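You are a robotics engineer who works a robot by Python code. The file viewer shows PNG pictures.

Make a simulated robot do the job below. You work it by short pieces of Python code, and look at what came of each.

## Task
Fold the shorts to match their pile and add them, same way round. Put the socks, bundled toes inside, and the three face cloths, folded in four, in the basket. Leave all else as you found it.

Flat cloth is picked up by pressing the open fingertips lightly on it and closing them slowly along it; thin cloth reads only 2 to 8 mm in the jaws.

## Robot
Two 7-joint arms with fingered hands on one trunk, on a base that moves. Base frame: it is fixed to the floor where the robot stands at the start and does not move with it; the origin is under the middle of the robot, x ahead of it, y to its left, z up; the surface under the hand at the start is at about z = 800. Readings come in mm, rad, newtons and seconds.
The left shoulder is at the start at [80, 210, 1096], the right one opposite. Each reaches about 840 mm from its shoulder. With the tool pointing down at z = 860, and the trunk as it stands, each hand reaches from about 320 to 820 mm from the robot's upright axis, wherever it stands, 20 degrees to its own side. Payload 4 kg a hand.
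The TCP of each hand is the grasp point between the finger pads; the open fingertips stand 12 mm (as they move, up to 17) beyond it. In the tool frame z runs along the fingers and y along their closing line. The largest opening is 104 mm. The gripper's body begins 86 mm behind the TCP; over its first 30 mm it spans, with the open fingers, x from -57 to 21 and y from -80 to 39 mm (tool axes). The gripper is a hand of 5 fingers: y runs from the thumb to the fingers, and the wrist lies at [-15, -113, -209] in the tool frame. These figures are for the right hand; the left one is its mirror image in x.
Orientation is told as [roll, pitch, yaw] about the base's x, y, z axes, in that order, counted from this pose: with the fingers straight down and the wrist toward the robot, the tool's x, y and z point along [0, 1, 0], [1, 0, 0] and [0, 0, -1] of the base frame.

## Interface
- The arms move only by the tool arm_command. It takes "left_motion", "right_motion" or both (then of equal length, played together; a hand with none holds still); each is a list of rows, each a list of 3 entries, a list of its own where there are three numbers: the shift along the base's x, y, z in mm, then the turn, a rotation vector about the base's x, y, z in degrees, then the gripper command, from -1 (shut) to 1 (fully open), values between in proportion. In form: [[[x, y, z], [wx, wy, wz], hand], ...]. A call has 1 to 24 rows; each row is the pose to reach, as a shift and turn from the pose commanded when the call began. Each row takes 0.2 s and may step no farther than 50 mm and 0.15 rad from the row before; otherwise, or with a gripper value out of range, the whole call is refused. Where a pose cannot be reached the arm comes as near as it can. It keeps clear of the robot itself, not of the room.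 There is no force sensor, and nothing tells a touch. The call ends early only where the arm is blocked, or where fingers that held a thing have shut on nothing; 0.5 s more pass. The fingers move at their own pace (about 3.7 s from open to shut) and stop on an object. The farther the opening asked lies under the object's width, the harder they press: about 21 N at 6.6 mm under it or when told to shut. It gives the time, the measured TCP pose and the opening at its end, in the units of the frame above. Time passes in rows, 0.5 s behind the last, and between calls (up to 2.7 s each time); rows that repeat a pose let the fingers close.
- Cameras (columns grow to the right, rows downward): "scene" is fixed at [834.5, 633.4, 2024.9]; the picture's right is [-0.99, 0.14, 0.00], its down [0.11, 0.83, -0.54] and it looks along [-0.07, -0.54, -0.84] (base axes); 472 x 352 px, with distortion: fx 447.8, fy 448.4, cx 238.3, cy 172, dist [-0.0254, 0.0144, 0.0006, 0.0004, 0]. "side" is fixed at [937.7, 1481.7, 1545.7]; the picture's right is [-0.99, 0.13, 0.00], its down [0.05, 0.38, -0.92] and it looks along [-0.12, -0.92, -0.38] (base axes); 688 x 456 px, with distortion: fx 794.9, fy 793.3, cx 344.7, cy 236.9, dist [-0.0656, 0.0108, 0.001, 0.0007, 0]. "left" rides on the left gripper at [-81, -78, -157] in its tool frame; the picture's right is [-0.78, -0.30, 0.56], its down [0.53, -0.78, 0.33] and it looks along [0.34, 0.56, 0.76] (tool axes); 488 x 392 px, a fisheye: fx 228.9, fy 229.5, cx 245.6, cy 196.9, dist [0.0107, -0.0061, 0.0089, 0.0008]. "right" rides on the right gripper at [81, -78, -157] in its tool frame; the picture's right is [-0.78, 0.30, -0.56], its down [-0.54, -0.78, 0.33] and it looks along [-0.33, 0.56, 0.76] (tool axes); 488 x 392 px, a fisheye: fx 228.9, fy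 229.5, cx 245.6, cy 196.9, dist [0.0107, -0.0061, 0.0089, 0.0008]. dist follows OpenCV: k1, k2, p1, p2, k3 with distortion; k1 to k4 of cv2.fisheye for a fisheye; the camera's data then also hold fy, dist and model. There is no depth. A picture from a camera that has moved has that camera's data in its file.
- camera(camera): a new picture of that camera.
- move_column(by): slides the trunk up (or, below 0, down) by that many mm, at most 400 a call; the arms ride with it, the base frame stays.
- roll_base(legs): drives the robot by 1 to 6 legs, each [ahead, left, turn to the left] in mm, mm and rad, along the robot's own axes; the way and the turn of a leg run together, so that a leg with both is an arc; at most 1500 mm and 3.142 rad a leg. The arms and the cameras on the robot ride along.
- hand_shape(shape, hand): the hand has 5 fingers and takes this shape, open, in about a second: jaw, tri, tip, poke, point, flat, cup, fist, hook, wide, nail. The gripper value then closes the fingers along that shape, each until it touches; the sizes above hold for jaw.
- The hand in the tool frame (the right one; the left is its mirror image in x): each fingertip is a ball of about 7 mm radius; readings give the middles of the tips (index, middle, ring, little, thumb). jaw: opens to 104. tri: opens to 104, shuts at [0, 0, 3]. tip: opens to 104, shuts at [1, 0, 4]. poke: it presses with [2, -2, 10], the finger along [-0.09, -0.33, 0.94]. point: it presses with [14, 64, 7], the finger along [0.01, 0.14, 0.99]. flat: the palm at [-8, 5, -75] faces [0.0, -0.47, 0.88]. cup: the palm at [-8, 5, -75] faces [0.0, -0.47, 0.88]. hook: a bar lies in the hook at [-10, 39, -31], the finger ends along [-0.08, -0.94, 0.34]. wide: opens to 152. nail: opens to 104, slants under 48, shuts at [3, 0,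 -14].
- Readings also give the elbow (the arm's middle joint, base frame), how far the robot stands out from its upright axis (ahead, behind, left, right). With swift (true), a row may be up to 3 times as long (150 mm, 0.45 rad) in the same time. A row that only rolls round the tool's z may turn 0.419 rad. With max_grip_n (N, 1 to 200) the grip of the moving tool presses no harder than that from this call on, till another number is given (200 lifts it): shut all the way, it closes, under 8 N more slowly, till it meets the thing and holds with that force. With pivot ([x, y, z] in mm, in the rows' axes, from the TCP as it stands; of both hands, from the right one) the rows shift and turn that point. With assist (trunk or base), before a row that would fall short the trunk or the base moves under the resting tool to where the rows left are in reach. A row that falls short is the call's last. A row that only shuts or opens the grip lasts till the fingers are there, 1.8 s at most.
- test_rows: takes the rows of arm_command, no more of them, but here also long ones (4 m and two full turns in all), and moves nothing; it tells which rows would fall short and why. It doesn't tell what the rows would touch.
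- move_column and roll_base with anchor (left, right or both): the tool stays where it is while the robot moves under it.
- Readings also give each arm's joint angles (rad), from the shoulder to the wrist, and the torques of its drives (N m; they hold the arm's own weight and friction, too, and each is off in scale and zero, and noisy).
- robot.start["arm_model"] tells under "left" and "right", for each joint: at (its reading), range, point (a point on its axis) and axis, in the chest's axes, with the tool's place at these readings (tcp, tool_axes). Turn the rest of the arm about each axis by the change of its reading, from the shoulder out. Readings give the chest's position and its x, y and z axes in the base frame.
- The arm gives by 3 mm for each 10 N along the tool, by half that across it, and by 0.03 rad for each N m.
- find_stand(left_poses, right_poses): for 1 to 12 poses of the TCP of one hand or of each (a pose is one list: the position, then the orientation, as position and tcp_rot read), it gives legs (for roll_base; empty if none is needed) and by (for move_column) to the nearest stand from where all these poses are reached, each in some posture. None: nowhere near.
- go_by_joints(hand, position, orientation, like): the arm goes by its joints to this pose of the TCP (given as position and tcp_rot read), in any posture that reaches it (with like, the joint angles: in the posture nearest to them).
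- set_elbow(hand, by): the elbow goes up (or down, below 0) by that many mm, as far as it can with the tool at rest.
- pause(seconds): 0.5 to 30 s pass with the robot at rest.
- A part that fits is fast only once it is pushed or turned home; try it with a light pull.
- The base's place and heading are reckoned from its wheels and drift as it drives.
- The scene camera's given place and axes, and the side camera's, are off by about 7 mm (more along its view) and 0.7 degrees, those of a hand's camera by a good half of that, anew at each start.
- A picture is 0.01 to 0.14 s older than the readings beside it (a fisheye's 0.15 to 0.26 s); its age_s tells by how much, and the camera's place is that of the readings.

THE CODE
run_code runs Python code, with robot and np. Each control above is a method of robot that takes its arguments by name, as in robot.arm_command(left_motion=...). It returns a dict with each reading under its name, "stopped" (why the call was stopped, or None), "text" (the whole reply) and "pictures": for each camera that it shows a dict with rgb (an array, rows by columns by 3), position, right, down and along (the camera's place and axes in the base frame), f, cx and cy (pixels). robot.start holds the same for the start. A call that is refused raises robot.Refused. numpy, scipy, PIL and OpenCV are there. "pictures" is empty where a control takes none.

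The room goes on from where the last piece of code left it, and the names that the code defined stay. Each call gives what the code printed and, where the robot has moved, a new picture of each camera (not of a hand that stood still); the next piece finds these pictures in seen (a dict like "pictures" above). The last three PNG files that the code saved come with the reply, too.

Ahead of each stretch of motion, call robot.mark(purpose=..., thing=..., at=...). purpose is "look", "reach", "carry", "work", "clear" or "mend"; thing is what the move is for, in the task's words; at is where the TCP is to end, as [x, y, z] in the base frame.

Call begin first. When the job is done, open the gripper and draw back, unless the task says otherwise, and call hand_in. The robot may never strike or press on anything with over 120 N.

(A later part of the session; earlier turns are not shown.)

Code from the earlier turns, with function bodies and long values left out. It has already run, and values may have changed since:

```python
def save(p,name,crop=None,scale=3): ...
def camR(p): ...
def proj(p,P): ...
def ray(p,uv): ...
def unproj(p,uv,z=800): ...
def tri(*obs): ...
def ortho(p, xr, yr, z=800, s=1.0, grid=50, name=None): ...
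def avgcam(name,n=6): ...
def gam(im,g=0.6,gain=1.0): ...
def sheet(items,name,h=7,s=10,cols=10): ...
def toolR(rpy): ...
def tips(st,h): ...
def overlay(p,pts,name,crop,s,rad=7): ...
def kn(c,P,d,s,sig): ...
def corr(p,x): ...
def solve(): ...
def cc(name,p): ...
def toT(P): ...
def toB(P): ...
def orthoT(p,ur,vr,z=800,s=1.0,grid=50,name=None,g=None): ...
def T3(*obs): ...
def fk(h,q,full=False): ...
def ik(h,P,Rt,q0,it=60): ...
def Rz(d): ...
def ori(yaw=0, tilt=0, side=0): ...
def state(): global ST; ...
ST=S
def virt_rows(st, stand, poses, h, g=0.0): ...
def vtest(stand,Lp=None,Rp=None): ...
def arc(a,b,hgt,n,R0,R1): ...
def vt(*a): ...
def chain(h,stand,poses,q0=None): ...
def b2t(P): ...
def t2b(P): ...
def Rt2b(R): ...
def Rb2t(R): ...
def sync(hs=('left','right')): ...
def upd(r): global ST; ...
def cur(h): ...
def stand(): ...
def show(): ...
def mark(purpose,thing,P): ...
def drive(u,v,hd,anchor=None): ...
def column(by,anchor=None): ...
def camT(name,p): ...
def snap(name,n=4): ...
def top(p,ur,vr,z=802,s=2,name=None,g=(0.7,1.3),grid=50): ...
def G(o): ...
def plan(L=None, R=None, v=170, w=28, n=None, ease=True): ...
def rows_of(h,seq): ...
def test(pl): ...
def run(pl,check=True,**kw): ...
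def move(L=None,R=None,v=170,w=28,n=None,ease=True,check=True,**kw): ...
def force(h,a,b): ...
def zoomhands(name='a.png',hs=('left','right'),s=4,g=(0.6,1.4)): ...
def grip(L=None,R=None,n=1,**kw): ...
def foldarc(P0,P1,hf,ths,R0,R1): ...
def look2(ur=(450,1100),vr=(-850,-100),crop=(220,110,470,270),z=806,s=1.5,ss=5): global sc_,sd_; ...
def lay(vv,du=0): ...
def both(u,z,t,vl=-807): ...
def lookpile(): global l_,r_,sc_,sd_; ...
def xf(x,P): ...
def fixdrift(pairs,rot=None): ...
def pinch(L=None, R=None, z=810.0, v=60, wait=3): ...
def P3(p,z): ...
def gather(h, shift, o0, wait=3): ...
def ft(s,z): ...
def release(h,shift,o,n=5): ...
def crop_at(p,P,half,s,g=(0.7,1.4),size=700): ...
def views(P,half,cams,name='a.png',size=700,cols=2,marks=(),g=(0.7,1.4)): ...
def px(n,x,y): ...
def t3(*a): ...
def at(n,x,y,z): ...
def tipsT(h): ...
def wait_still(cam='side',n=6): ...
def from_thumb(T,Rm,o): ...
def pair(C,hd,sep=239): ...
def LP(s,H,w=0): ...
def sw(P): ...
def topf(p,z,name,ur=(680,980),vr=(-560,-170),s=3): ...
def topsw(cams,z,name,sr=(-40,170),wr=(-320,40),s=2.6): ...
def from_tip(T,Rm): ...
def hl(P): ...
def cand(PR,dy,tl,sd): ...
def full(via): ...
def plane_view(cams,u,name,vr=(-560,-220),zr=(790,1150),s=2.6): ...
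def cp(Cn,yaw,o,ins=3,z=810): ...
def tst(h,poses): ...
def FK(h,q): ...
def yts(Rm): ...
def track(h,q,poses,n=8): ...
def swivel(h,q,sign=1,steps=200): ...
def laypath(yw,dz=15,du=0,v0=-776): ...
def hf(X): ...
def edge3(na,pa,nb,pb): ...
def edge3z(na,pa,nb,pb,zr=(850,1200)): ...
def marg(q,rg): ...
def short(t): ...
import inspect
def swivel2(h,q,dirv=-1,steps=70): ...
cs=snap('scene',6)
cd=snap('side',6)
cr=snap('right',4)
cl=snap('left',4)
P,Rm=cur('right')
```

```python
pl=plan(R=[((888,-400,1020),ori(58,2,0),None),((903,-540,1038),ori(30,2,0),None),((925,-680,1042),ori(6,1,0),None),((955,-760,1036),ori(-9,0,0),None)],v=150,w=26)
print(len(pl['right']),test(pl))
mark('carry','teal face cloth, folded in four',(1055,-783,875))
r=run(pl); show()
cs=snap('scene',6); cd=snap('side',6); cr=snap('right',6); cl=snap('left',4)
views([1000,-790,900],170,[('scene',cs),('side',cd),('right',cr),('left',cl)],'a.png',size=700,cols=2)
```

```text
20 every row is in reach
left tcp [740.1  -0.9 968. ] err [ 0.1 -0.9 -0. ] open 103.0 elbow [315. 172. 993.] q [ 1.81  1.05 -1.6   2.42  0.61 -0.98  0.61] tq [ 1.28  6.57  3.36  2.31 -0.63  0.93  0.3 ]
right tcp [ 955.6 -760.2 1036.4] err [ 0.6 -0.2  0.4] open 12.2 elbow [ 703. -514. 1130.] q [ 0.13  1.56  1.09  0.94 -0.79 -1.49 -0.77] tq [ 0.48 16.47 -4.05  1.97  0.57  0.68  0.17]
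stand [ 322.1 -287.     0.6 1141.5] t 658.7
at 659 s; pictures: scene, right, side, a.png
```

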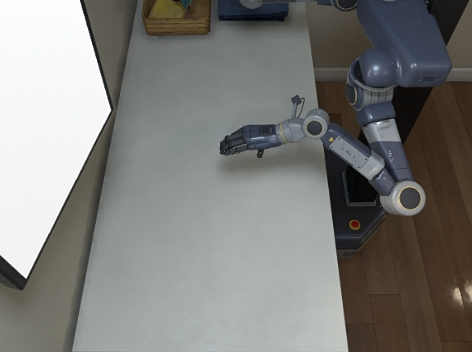

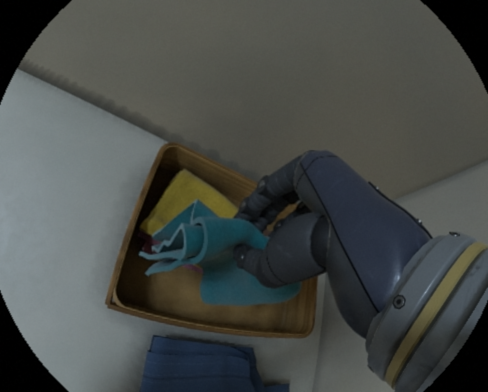

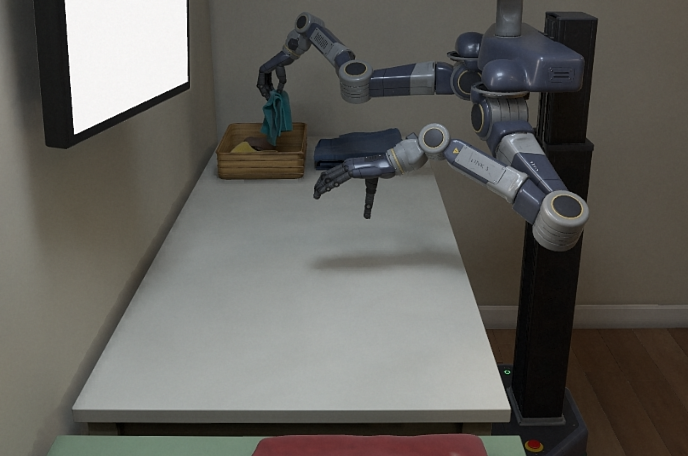

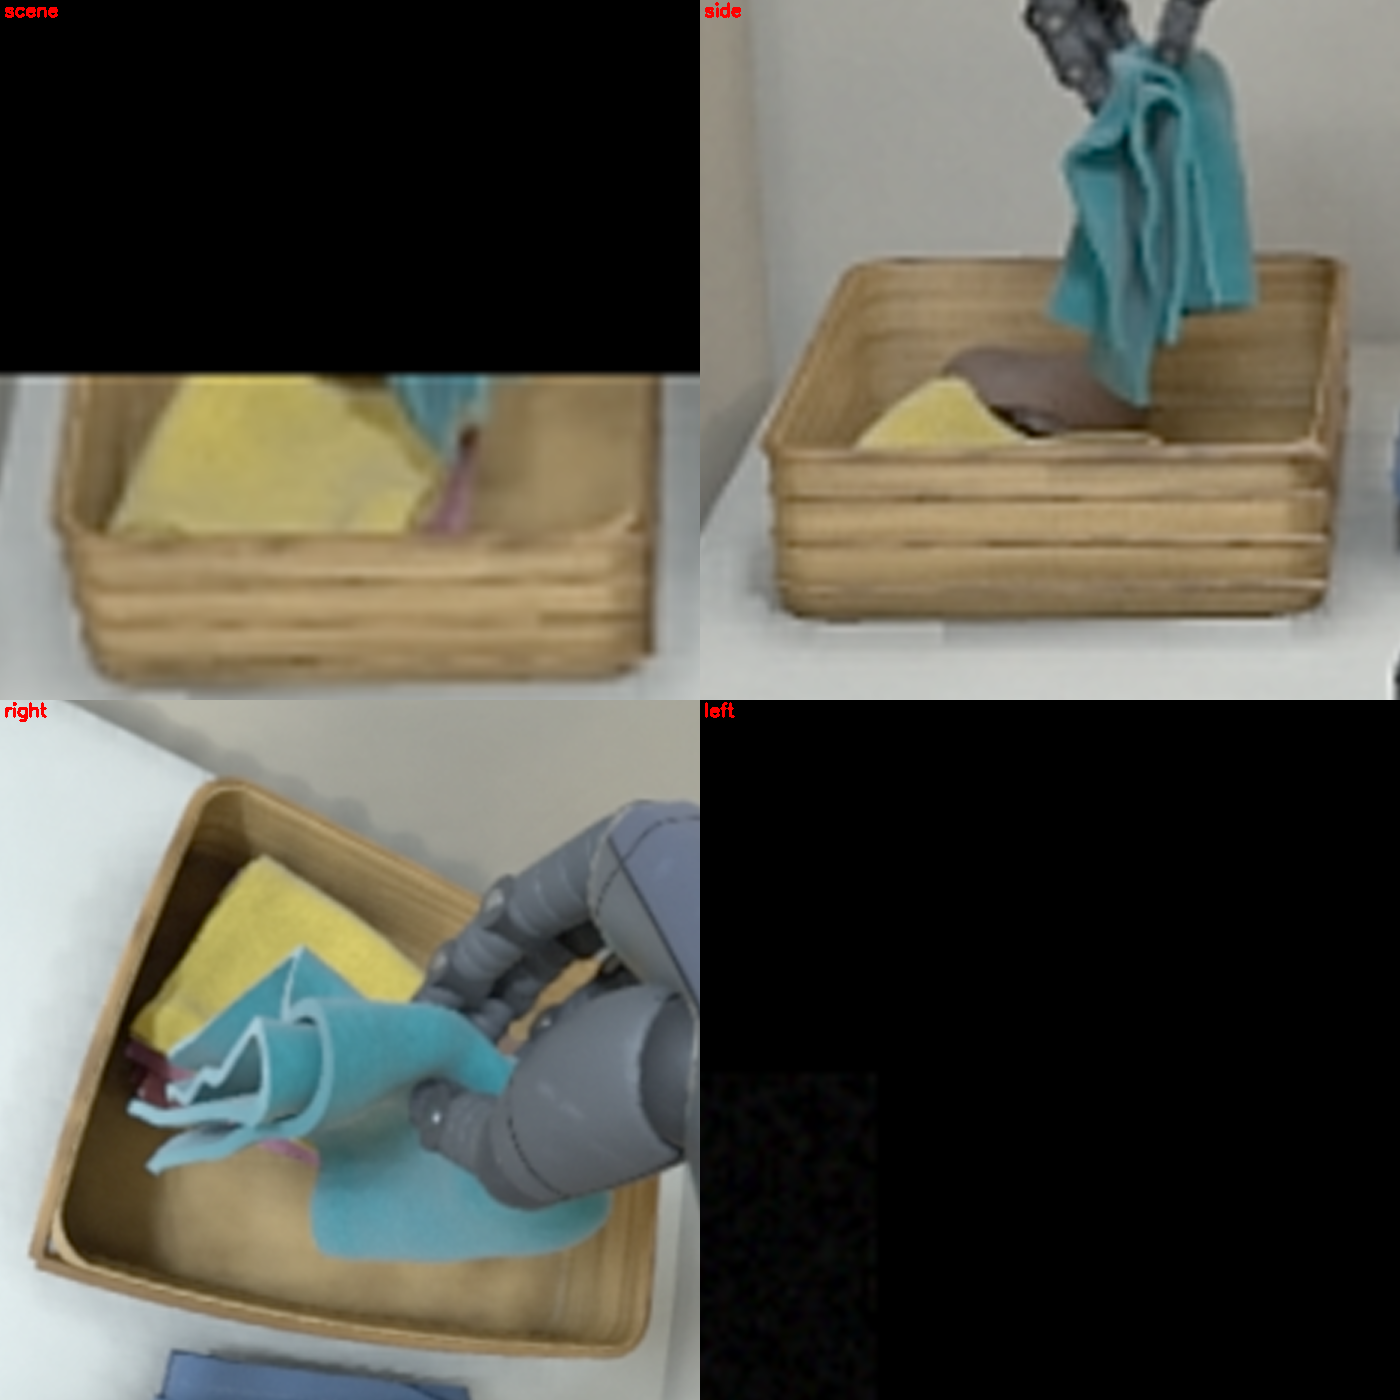

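```python
print('far left',t3(('right',264,857),('scene',108,535)))
print('near left',t3(('right',133,1030),('scene',410,535)))
for z in (835,845,855,865,875): print(z,'FL',at('right',264,857,z),'NL',at('right',133,1030,z),'far edge',at('right',420,970,z),'| side peak',at('side',945,378,z),'side near',at('side',1160,438,z),'scene',at('scene',185,378,z),at('scene',445,475,z))
print(edge3z('side',[(865,440),(890,415),(915,392),(945,378)],'scene',[(108,535),(135,480),(160,425),(185,378),(215,315)],zr=(820,900)))
P,Rm=cur('right')
for nm,a in [('f outer',[('side',1095,355),('right',170,1055)]),('f inner',[('side',1143,405),('right',168,1092),('scene',445,462)]),('t inner',[('side',1175,343),('right',130,1107)]),('t outer',[('side',1218,305),('right',150,1168)]),('pleat',[('side',1066,163),('right',302,948)])]:
    X,e=t3(*a); print(nm,X,e,(Rm.T@(X-P)).round())
for u,z,t in [(1052,872,4),(1060,872,6),(1066,872,8),(1072,872,12),(1078,872,16),(1085,875,20)]:
    print(u,z,t,tst('right',[(np.array([1000,-775,940.]),ori(-9,-8,0)),(np.array([u,-780,z]),ori(-9,t,0))])[:140])
```

```text
far left (array([1110.4, -727.5,  848.7]), [0.6, 0.6])
near left (array([ 971.9, -691.3,  878.7]), [3.8, 3.8])
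835 FL [1118.4 -729.6  835. ] NL [ 987.5 -694.5  835. ] far edge [1093.6 -851.2  835. ] | side peak [1076.6 -975.3  835. ] side near [ 955.4 -862.4  835. ] scene [1091.5 -858.2  835. ] [ 963.4 -786.7  835. ]
845 FL [1112.1 -728.   845. ] NL [ 984.8 -693.8  845. ] far edge [1087.9 -846.1  845. ] | side peak [1071.7 -939.1  845. ] side near [ 952.1 -827.8  845. ] scene [1088.6 -844.7  845. ] [ 961.6 -773.8  845. ]
855 FL [1105.7 -726.3  855. ] NL [ 982.2 -693.2  855. ] far edge [1082.2 -841.1  855. ] | side peak [1066.7 -903.   855. ] side near [ 948.9 -793.3  855. ] scene [1085.7 -831.3  855. ] [ 959.7 -761.   855. ]
865 FL [1099.3 -724.6  865. ] NL [ 979.5 -692.5  865. ] far edge [1076.5 -836.   865. ] | side peak [1061.8 -866.9  865. ] side near [ 945.6 -758.8  865. ] scene [1082.7 -817.8  865. ] [ 957.8 -748.1  865. ]
875 FL [1092.9 -723.   875. ] NL [ 976.8 -691.9  875. ] far edge [1070.8 -830.9  875. ] | side peak [1056.8 -830.8  875. ] side near [ 942.4 -724.2  875. ] scene [1079.8 -804.3  875. ] [ 956.  -735.2  875. ]
[([1094.0, -807.0, 850.0], 0.1), ([1085.0, -832.0, 856.0], 0.3), ([1077.0, -866.0, 858.0], 0.4), ([1061.0, -861.0, 866.0], 25.5)]
f outer [ 965.5 -706.4  919.3] [4.2, 4.2] [ 55.   2. 117.]
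f inner [ 950.9 -714.5  895.5] [2.6, 1.0, 2.4] [ 44. -11. 140.]
t inner [ 932.7 -696.8  928.6] [1.4, 1.4] [ 59. -32. 107.]
t outer [ 912.8 -708.5  943.4] [0.8, 0.8] [ 44. -50.  93.]
pleat [ 982.6 -721.7 1008.2] [1.7, 1.7] [42. 21. 28.]
1052 872 4 every row is in reach
1060 872 6 every row is in reach
1066 872 8 every row is in reach
1072 872 12 every row is in reach
1078 872 16 every row is in reach
1085 875 20 every row is in reach
at 659 s; pictures: scene, side
```

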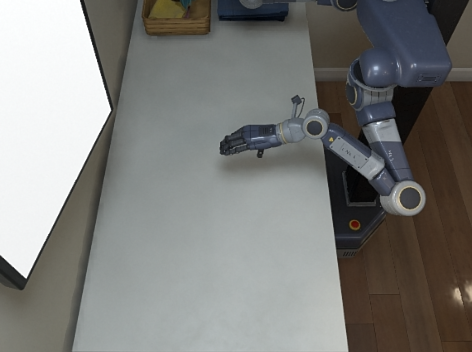

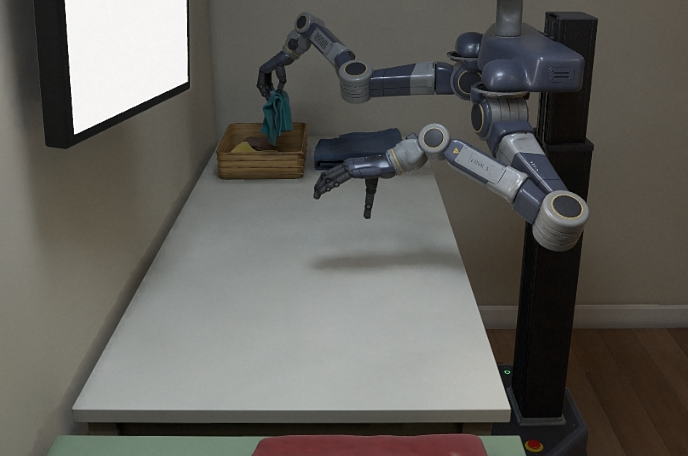

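```python
way=[((942,-775,1000),ori(-9,-9,6),None),((945,-780,977),ori(-9,-14,8),None),((975,-784,966),ori(-9,-14,8),None),((1003,-785,946),ori(-9,-12,5),None)]
rest=[((1035,-784,912),ori(-9,-6,2),None),((1058,-785,886),ori(-9,4,0),None),((1069,-787,874),ori(-9,11,0),None)]
print(test(plan(R=way+rest,v=70,w=20)))
pl=plan(R=way,v=70,w=20)
mark('carry','teal face cloth, folded in four',(1069,-787,874))
r=run(pl); show()
cs=snap('scene',6); cd=snap('side',6); cr=snap('right',6)
views([1000,-780,880],140,[('scene',cs),('side',cd),('right',cr)],'a.png',size=700,cols=2)
```

```text
right hand would fall short: row 9, 10, 11, 12, 13, 14, 15 (row 9: joint 4 at its end (1 is at the shoulder); short by 15.0 mm and 0.017 rad; another posture of the arm reaches the last pose; with assist the robot looks for a place from which the rows are in reach)
NOT RUN: right hand would fall short: row 9, 10, 11 (row 9: joint 4 at its end (1 is at the shoulder); short by 15.0 mm and 0.017 rad; no clear posture reaches the last pose from here; it does with the base 100.0 mm ahead and 0.0 to the left; it does with the tool turned by [-0.175, -0.489, -0.052] rad about the base axes; with assist the robot looks for a place from which the rows are in reach)
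Traceback (most recent call last):
  File "code261", line 7, in <module>
    r=run(pl); show()
  File "code13", line 41, in run
    if 'every row is in reach' not in t: print('NOT RUN:',t); raise RuntimeError('reach')
                                                              ^^^^^^^^^^^^^^^^^^^^^^^^^^^
RuntimeError: reach
at 659 s; pictures: scene, side
```

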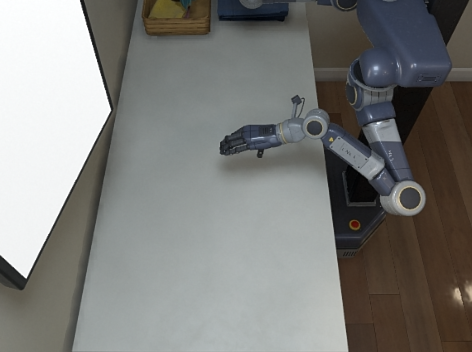

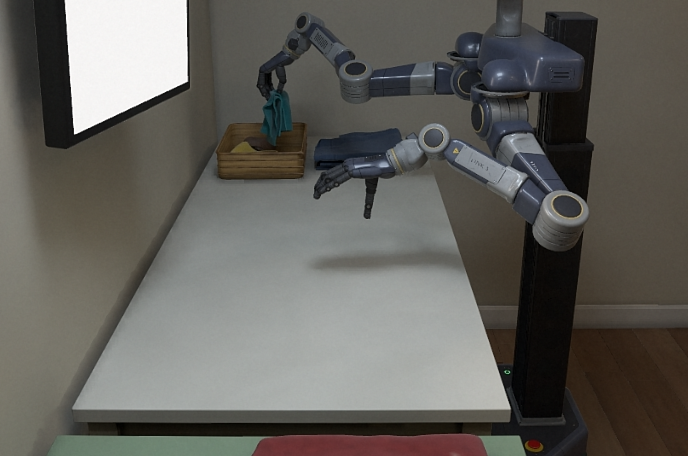

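```python
way=[((942,-774,1000),ori(-9,-9,5),None),((944,-778,977),ori(-9,-13,7),None),((974,-781,966),ori(-9,-8,6),None),((1002,-782,946),ori(-9,-4,4),None)]
rest=[((1034,-783,912),ori(-9,1,1),None),((1057,-785,886),ori(-9,7,0),None),((1068,-787,874),ori(-9,12,0),None)]
print(test(plan(R=way+rest,v=70,w=20)))
q=np.array(ST['right_joint angles'])
for (qq,e),p in zip(track('right',q,[(np.array(w[0],float),w[1]) for w in way+rest]),way+rest): print(p[0],qq.round(2),round(e,2))
```

```text
every row is in reach
(942, -774, 1000) [ 0.28  1.57  1.12  0.68 -0.83 -1.53 -0.66] 0.2
(944, -778, 977) [ 0.36  1.57  1.13  0.51 -0.84 -1.5  -0.59] 0.11
(974, -781, 966) [ 0.38  1.55  1.14  0.44 -0.81 -1.37 -0.58] 0.06
(1002, -782, 946) [ 0.39  1.52  1.15  0.37 -0.79 -1.22 -0.57] 0.07
(1034, -783, 912) [ 0.4   1.47  1.14  0.26 -0.78 -1.01 -0.56] 0.16
(1057, -785, 886) [ 0.42  1.42  1.17  0.2  -0.74 -0.83 -0.61] 0.1
(1068, -787, 874) [ 0.4   1.38  1.22  0.23 -0.67 -0.73 -0.71] 0.04
at 659 s; pictures: scene, side
```

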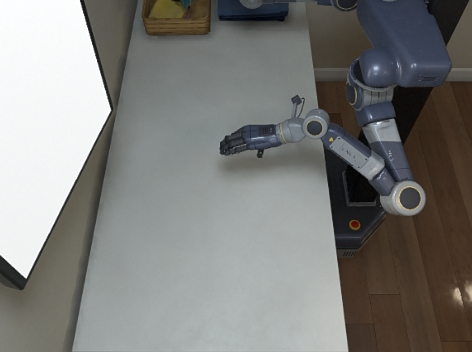

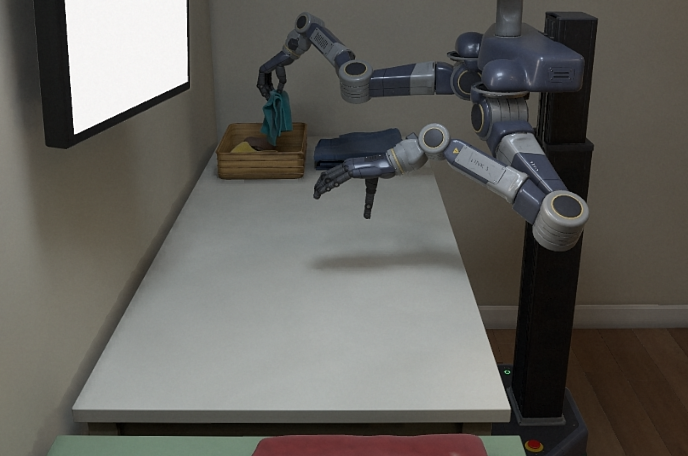

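```python
pl=plan(R=way,v=70,w=20)
mark('carry','teal face cloth, folded in four',(1068,-787,874))
r=run(pl); show()
cs=snap('scene',6); cd=snap('side',6); cr=snap('right',6)
views([1000,-780,880],140,[('scene',cs),('side',cd),('right',cr)],'a.png',size=700,cols=2)
```

```text
left tcp [740.   -1.1 968.1] err [ 0.  -1.1  0.1] open 103.0 elbow [315. 172. 993.] q [ 1.81  1.05 -1.6   2.42  0.61 -0.98  0.61] tq [ 1.15  6.42  3.22  2.12 -0.64  0.91  0.31]
right tcp [1002.6 -782.7  946.1] err [ 0.6 -0.7  0.1] open 11.6 elbow [ 690. -582. 1116.] q [ 0.37  1.51  1.11  0.42 -0.76 -1.25 -0.59] tq [ 0.86 18.4  -1.87  2.59  0.57  0.7   0.13]
stand [ 322.1 -287.     0.6 1141.5] t 661.8
at 662 s; pictures: scene, right, side, a.png
```

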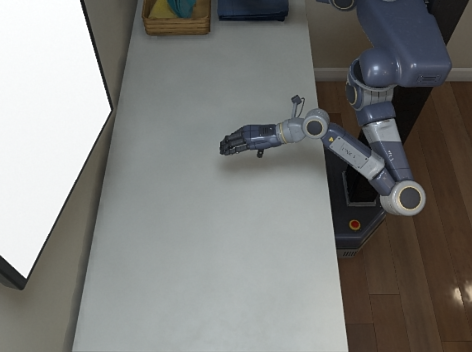

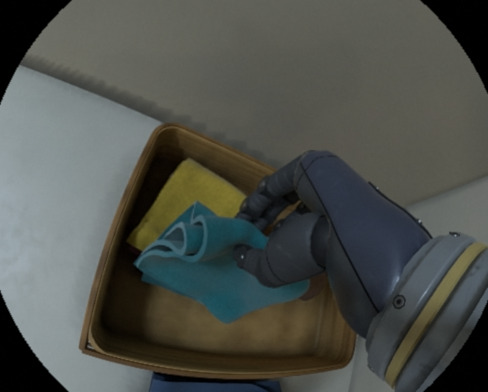

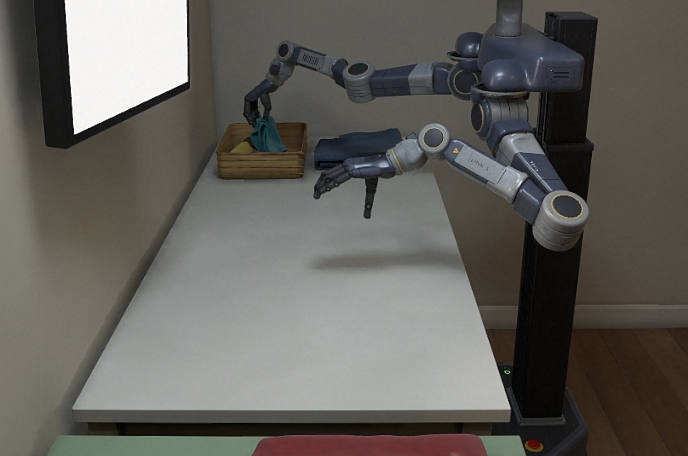

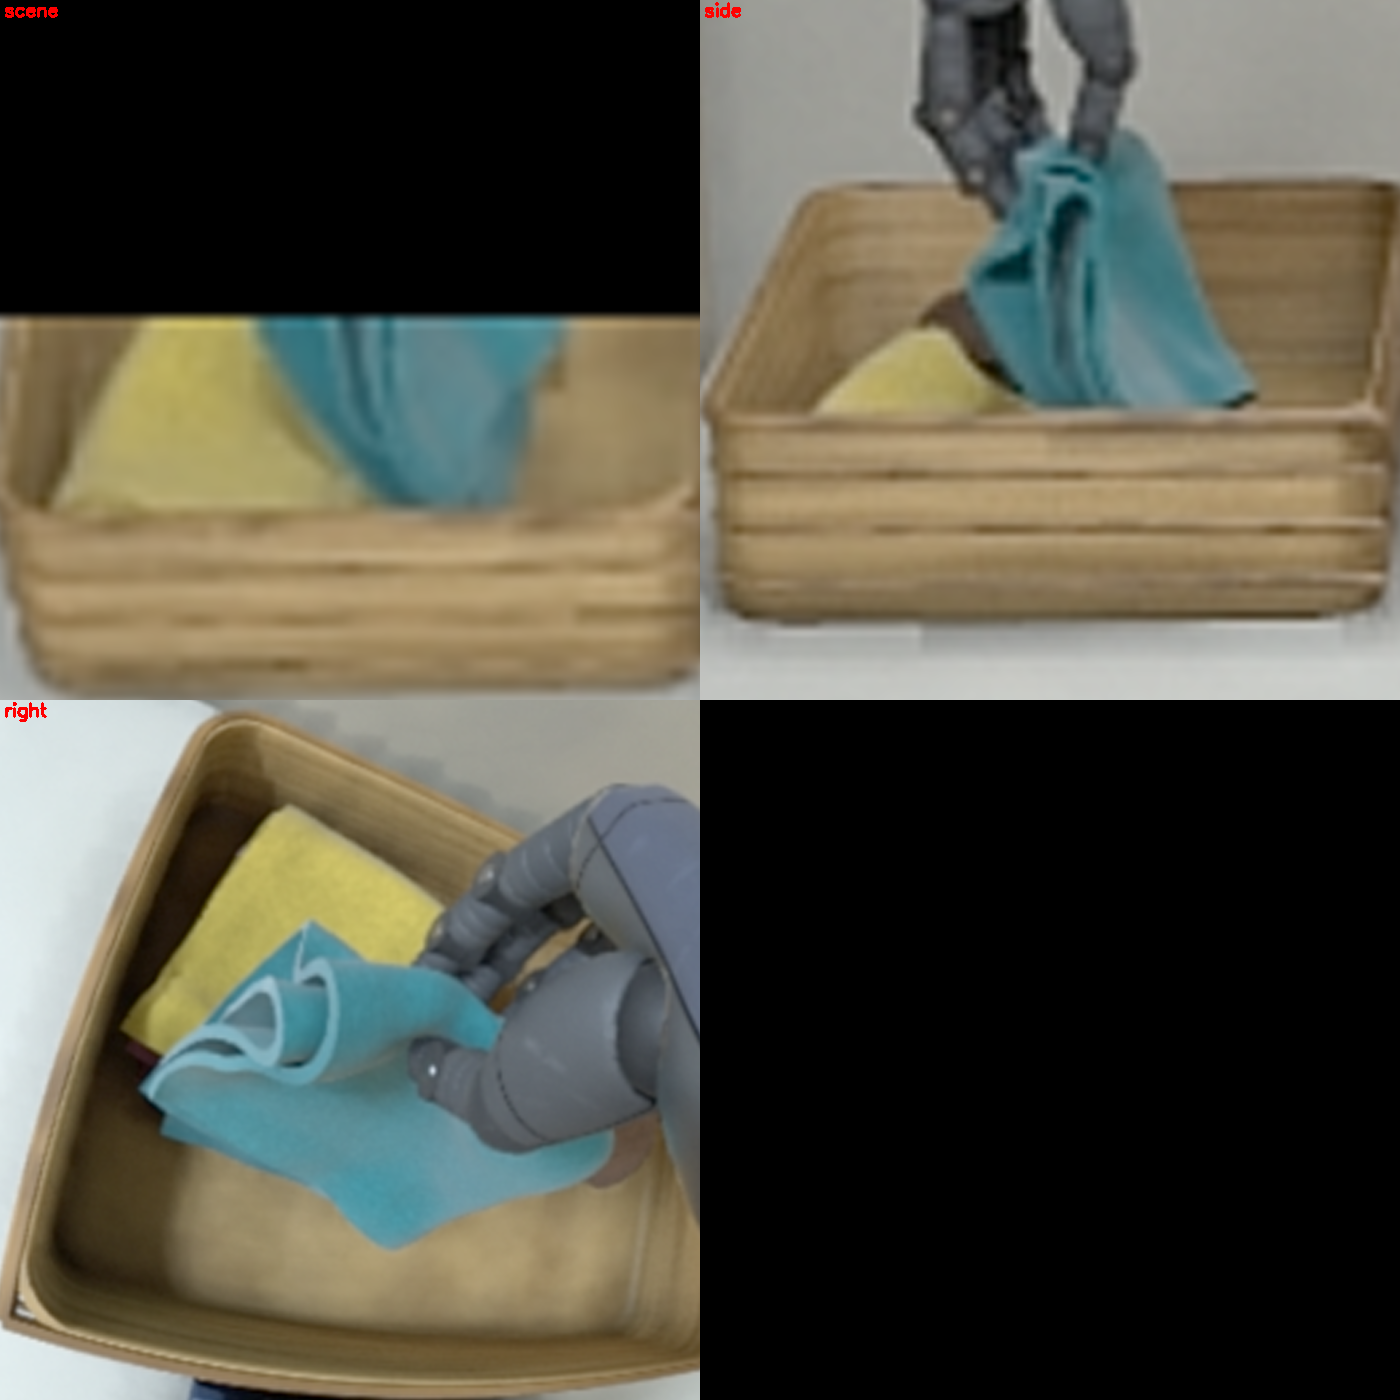

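```python
print(t3(('right',395,1247),('side',1255,395)))
for z in (825,840,855): print(z,at('right',140,1090,z),at('right',160,1133,z))
s0=ST
pl=plan(R=rest,v=60,w=20)
r=run(pl); show(); print(force('right',s0,ST).round(1))
cs=snap('scene',6); cd=snap('side',6); cr=snap('right',6)
views([1020,-780,860],130,[('scene',cs),('side',cd),('right',cr)],'a.png',size=700,cols=2)
```

```text
(array([ 924. , -834. ,  845.7]), [0.2, 0.2])
825 [ 962.2 -707.8  825. ] [ 947.  -721.8  825. ]
840 [ 961.5 -707.7  840. ] [ 947.1 -720.9  840. ]
855 [ 960.9 -707.6  855. ] [ 947.2 -720.1  855. ]
left tcp [739.9  -1.  968.1] err [-0.1 -1.   0.1] open 103.0 elbow [315. 172. 993.] q [ 1.81  1.05 -1.6   2.42  0.61 -0.98  0.61] tq [ 1.3   6.17  3.45  2.12 -0.62  0.89  0.29]
right tcp [1067.8 -787.6  874.5] err [-0.2 -0.6  0.5] open 11.9 elbow [ 683. -582. 1072.] q [ 0.37  1.36  1.17  0.31 -0.58 -0.77 -0.75] tq [ 0.43 17.34 -1.59  2.72  0.58  0.9   0.12]
stand [ 322.1 -287.     0.6 1141.5] t 664.7
[-2.1  0.7  2.1]
at 665 s; pictures: scene, right, side, a.png
```

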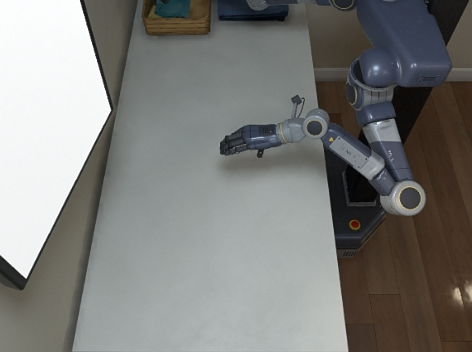

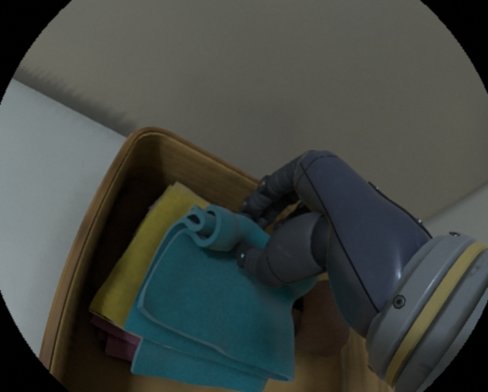

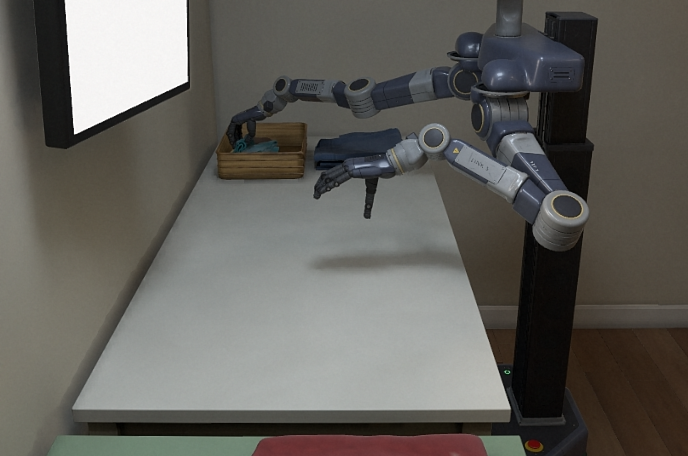

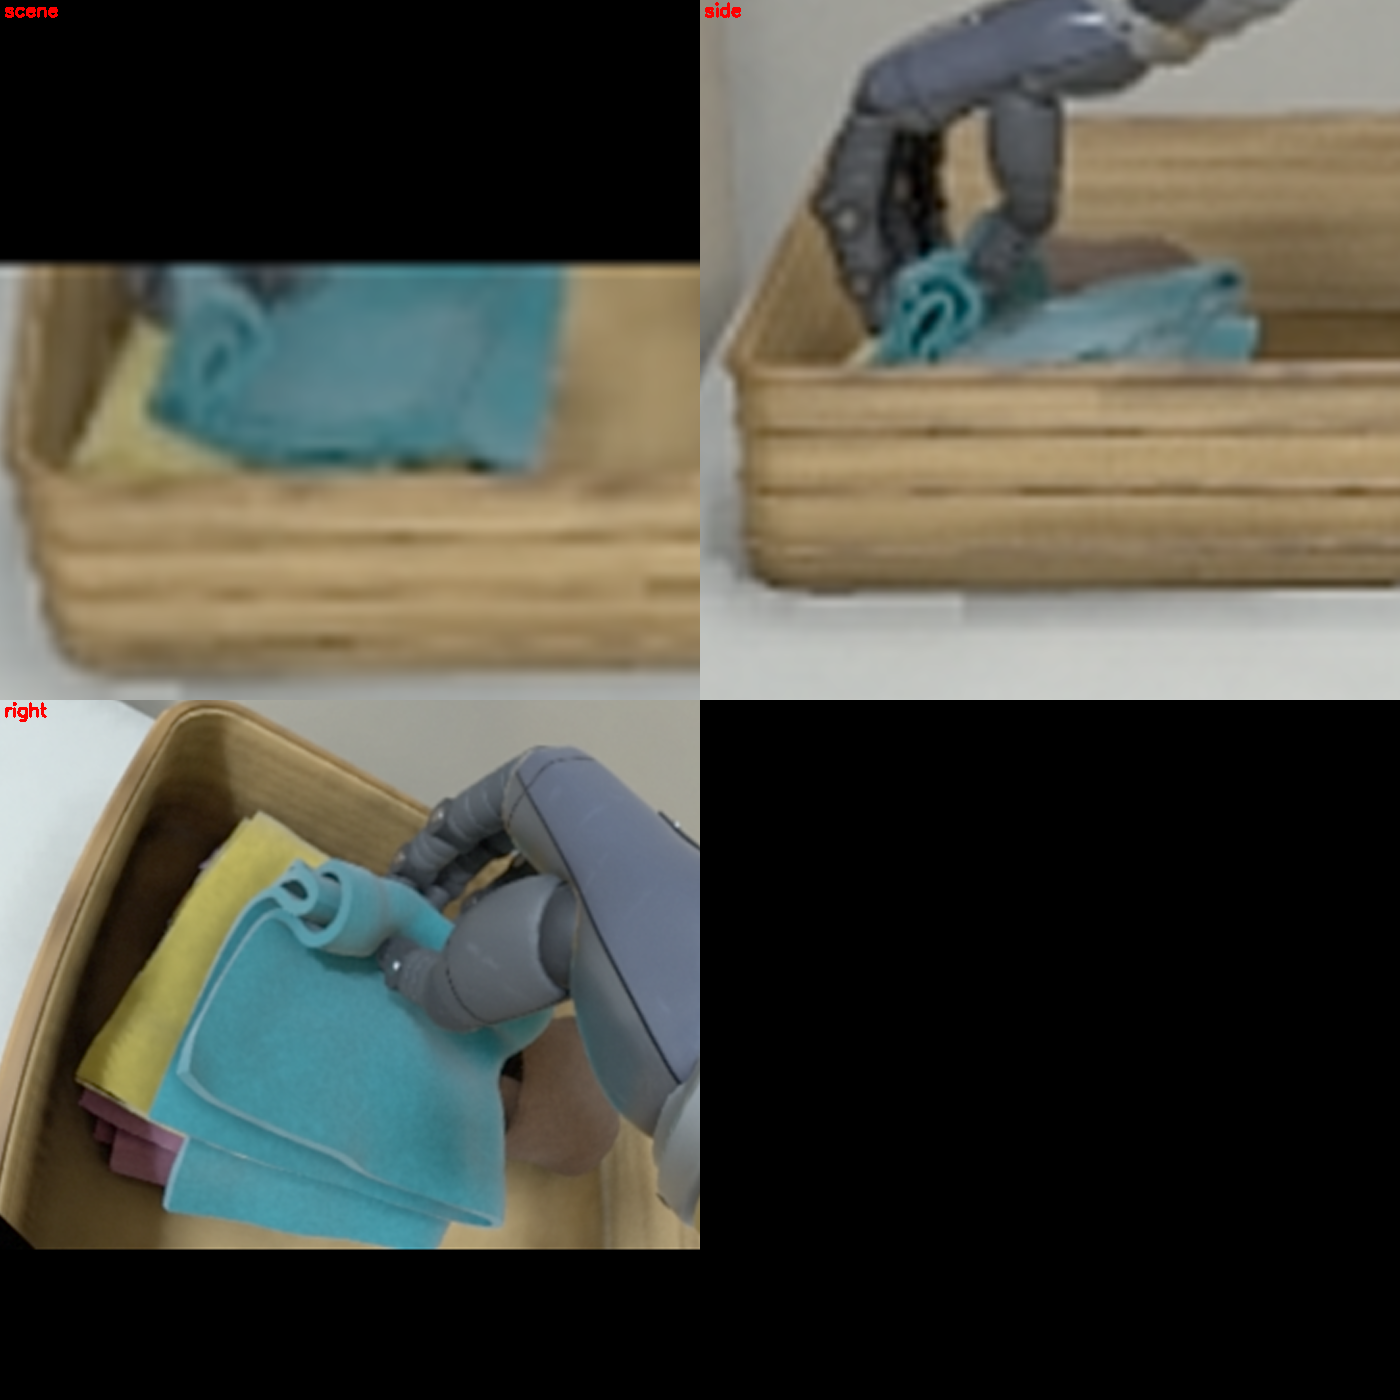

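```python
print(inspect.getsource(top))
for nm,x,y,z in [('top outer',178,1072,865),('top inner',150,1113,853),('bottom inner',165,1207,840),('top crease',497,1224,862),('bottom crease',440,1247,845),('yellow NL',77,1080,842),('pink',112,1172,812)]:
    print(nm,at('right',x,y,z))
print(t3(('right',497,1224),('side',1243,270)), t3(('right',165,1207),('scene',537,468)))
top(cr,(900,1130),(-900,-670),855,4,'b.png',20)
```

```text
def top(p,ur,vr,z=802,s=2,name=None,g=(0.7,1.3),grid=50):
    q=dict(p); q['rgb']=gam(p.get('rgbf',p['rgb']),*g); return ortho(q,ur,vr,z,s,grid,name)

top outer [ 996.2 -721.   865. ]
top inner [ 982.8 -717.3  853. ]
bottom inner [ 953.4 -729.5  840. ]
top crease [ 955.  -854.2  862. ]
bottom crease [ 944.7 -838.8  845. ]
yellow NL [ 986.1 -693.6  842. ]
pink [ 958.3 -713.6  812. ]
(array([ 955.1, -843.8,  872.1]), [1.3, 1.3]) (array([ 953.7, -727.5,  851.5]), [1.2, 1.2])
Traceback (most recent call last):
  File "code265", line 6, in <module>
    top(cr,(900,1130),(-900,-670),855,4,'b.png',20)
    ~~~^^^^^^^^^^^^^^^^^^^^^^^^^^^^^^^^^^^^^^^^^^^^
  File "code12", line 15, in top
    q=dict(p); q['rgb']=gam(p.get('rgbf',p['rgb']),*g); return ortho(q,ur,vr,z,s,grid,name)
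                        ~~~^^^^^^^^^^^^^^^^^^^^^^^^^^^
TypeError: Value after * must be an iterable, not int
at 665 s; pictures: none, as the robot has not moved
```

```python
top(cr,(900,1130),(-900,-670),855,4,'b.png',grid=20)
```

```text
at 665 s; pictures: b.png
```

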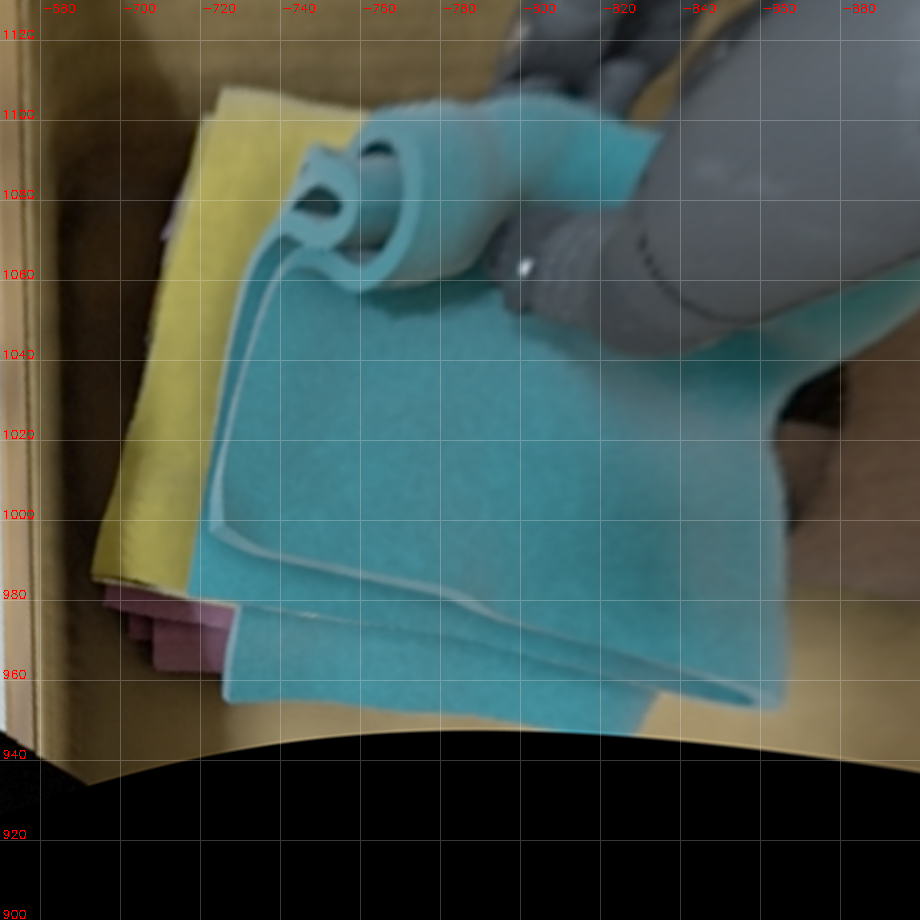

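```python
P,Rm=cur('right')
pl=plan(R=[((1074,-788,876),ori(-9,15,0),26),((1079,-789,880),ori(-9,18,0),36)],n=6,ease=False)
pl['right']+= [pl['right'][-1]]
print(test(pl))
mark('clear','teal face cloth',(1079,-789,880))
r=run(pl,max_grip_n=200); show()
cs=snap('scene',6); cd=snap('side',6); cr=snap('right',6)
views([1030,-780,860],120,[('scene',cs),('side',cd),('right',cr)],'a.png',size=700,cols=2)
```

```text
every row is in reach
left tcp [739.9  -1.  968.1] err [-0.1 -1.   0.1] open 103.0 elbow [315. 172. 993.] q [ 1.81  1.05 -1.6   2.42  0.61 -0.99  0.61] tq [ 1.36  6.48  3.17  2.18 -0.65  0.93  0.3 ]
right tcp [1079. -790.  880.] err [-0. -1. -0.] open 35.0 elbow [ 686. -572. 1070.] q [ 0.34  1.35  1.28  0.37 -0.53 -0.7  -0.89] tq [ 0.09 17.92 -1.7   2.33  0.67  0.87  0.13]
stand [ 322.1 -287.     0.6 1140.8] t 666.5
at 667 s; pictures: scene, right, side, a.png
```

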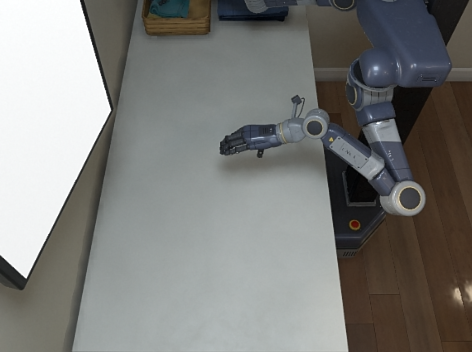

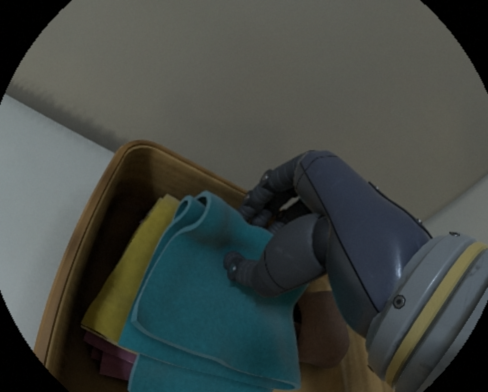

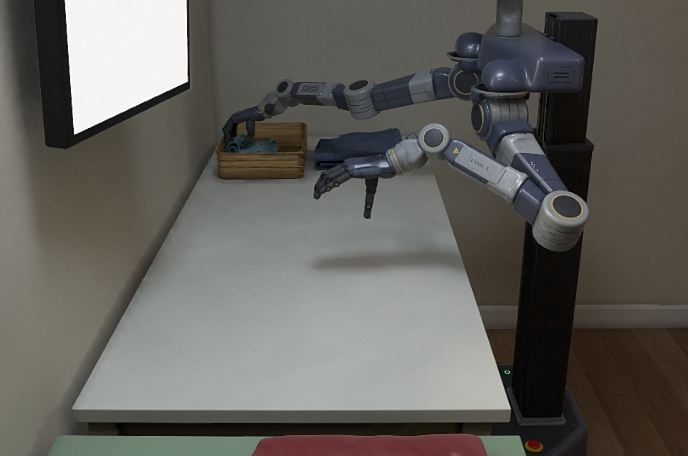

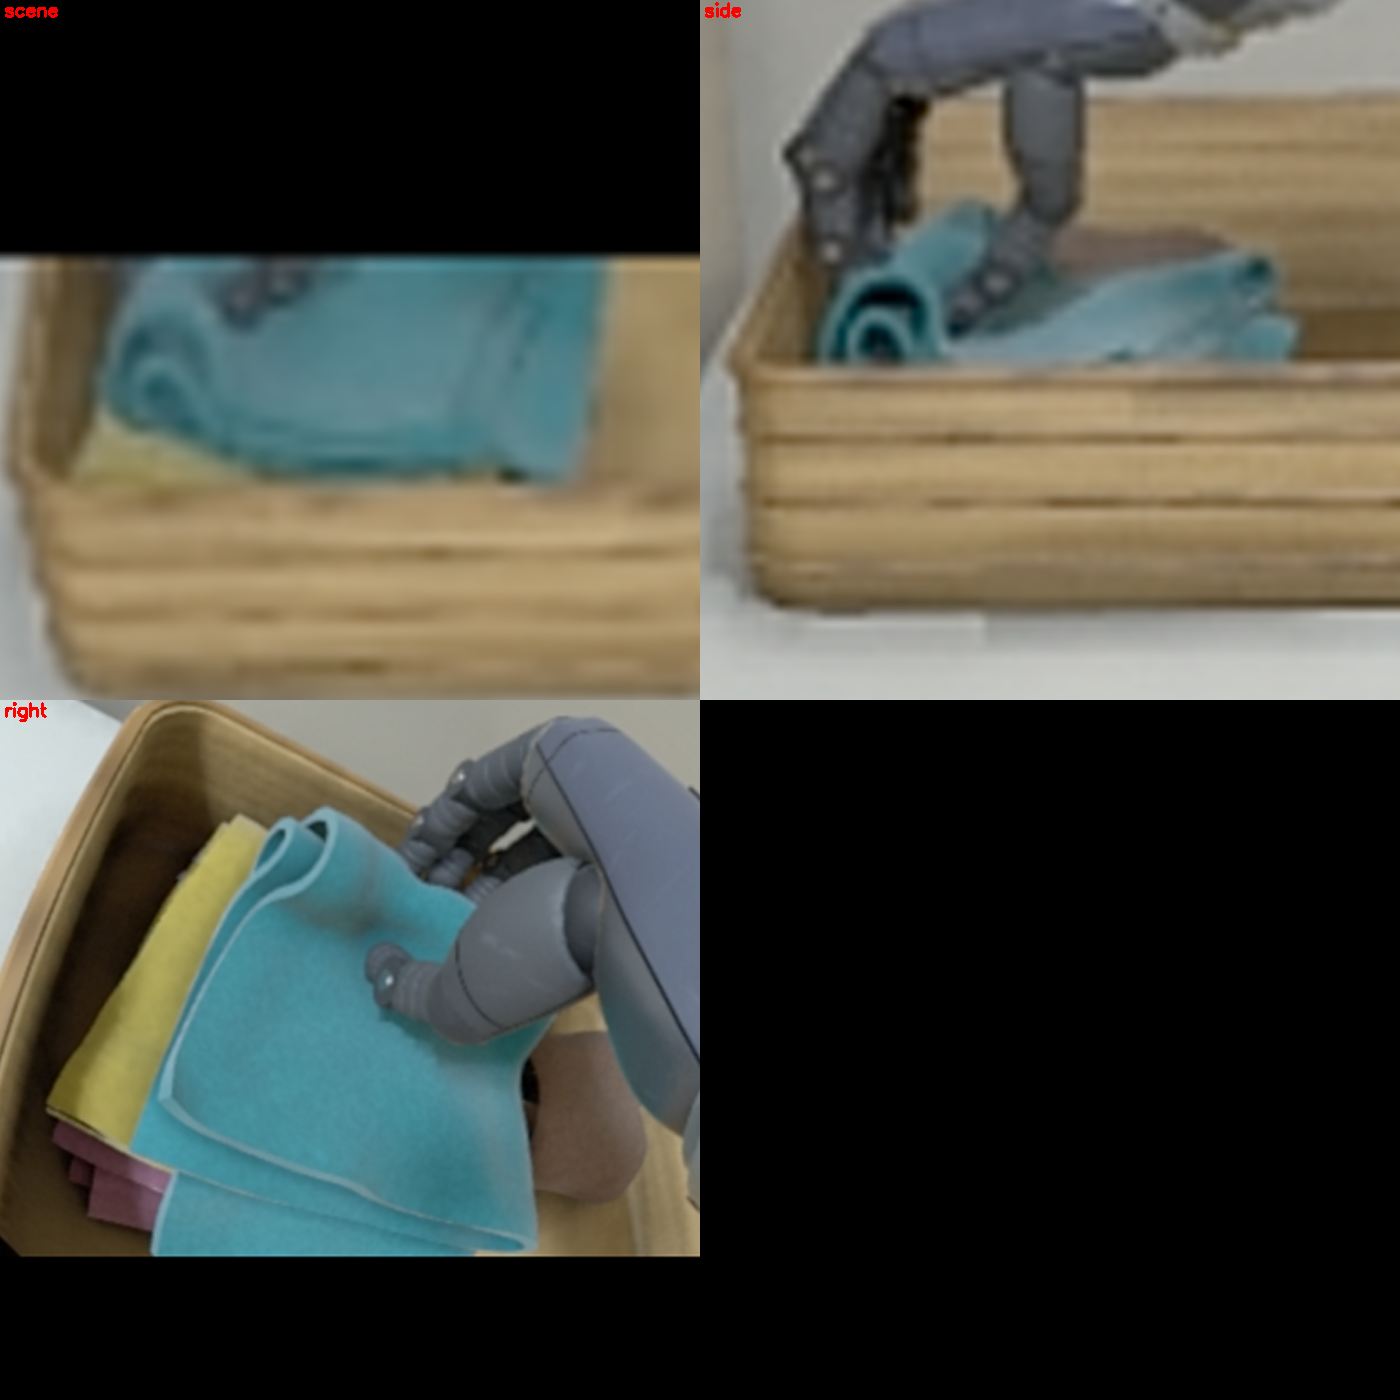

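```python
print([p.round() for p in tipsT('right')])
print('loop top',t3(('side',885,275),('right',328,812)),'inner',t3(('side',880,322),('right',290,820)))
print('top outer corner',t3(('right',160,1098),('scene',490,447)))
print('top inner corner',t3(('right',131,1150),('scene',500,478)))
print('crease corner',t3(('right',532,1245),('side',1272,266)))
top(cr,(930,1140),(-900,-670),860,4,'b.png',grid=20)
```

```text
[array([1101., -787.,  884.]), array([1099., -804.,  884.]), array([1094., -821.,  886.]), array([1089., -835.,  898.]), array([1057., -785.,  871.])]
loop top (array([1081. , -741. ,  900.1]), [3.4, 3.4]) inner (array([1083.2, -734.3,  886.3]), [4.3, 4.3])
top outer corner (array([ 988.6, -719.5,  871.6]), [9.1, 9.1])
top inner corner (array([ 980.7, -717. ,  860.2]), [3.4, 3.4])
crease corner (array([ 960.9, -851.7,  869.3]), [0.5, 0.5])
at 667 s; pictures: b.png
```

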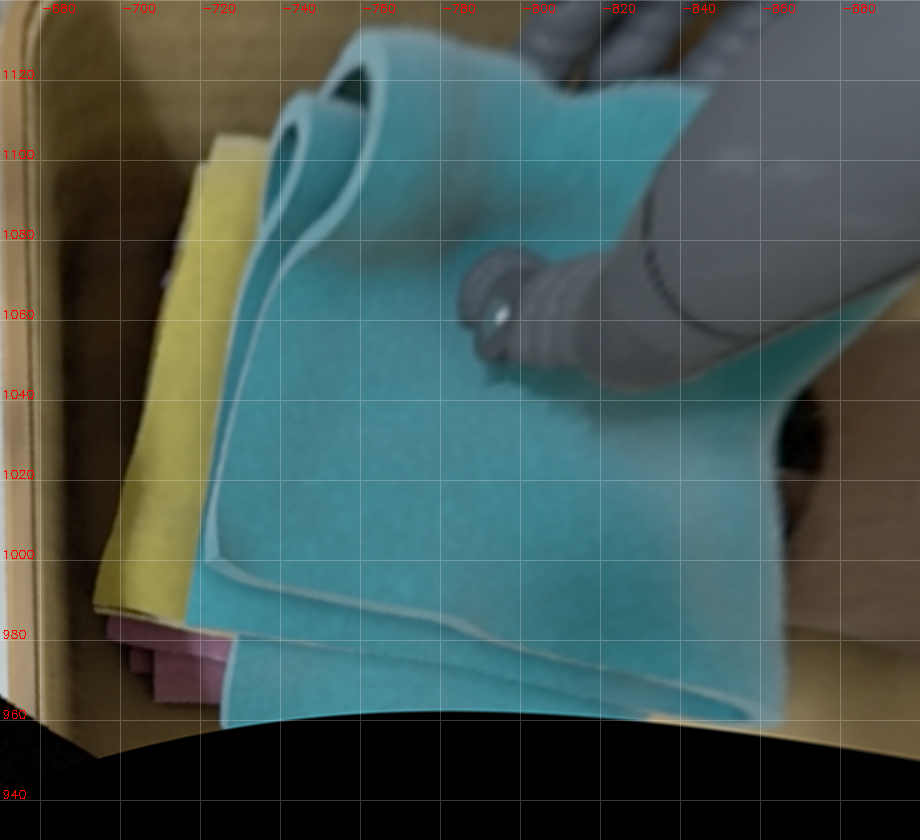

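```python
def TW(T,t,o,y=-9): Rm=ori(y,t,0); return (from_thumb(T,Rm,o),Rm,o)
way=[TW((1053,-781,896),20,42),TW((1034,-757,902),24,72),TW((1021,-744,890),26,98),TW((1020,-743,878),26,98)]
pl=plan(R=way,v=45,w=20); print(len(pl['right']),test(pl))
mark('reach','teal face cloth, top corner',TW((1020,-743,857),26,98)[0])
r=run(pl); s0=ST; show()
print([p.round() for p in tipsT('right')])
cs=snap('scene',6); cd=snap('side',6); cr=snap('right',6)
views([1030,-780,860],120,[('scene',cs),('side',cd),('right',cr)],'a.png',size=700,cols=2,marks=tipsT('right')[-1:])
top(cr,(920,1140),(-900,-670),860,4,'b.png',grid=20)
```

```text
10 every row is in reach
left tcp [740.1  -0.8 968. ] err [ 0.1 -0.8 -0. ] open 103.0 elbow [315. 172. 993.] q [ 1.81  1.05 -1.6   2.42  0.61 -0.98  0.61] tq [ 1.45  6.36  3.04  2.2  -0.63  0.94  0.29]
right tcp [1069.6 -751.1  905.6] err [ 0.3 -0.3 -0.1] open 95.7 elbow [ 691. -495. 1053.] q [ 0.08  1.29  1.36  0.81 -0.28 -0.78 -1.13] tq [ 0.57 16.58 -4.13  1.51  0.81  0.72  0.19]
stand [ 322.1 -287.     0.6 1141.3] t 669.2
[array([1122., -753.,  927.]), array([1120., -770.,  926.]), array([1115., -787.,  931.]), array([1103., -800.,  946.]), array([1020., -743.,  879.])]
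at 669 s; pictures: scene, right, side, a.png, b.png
```

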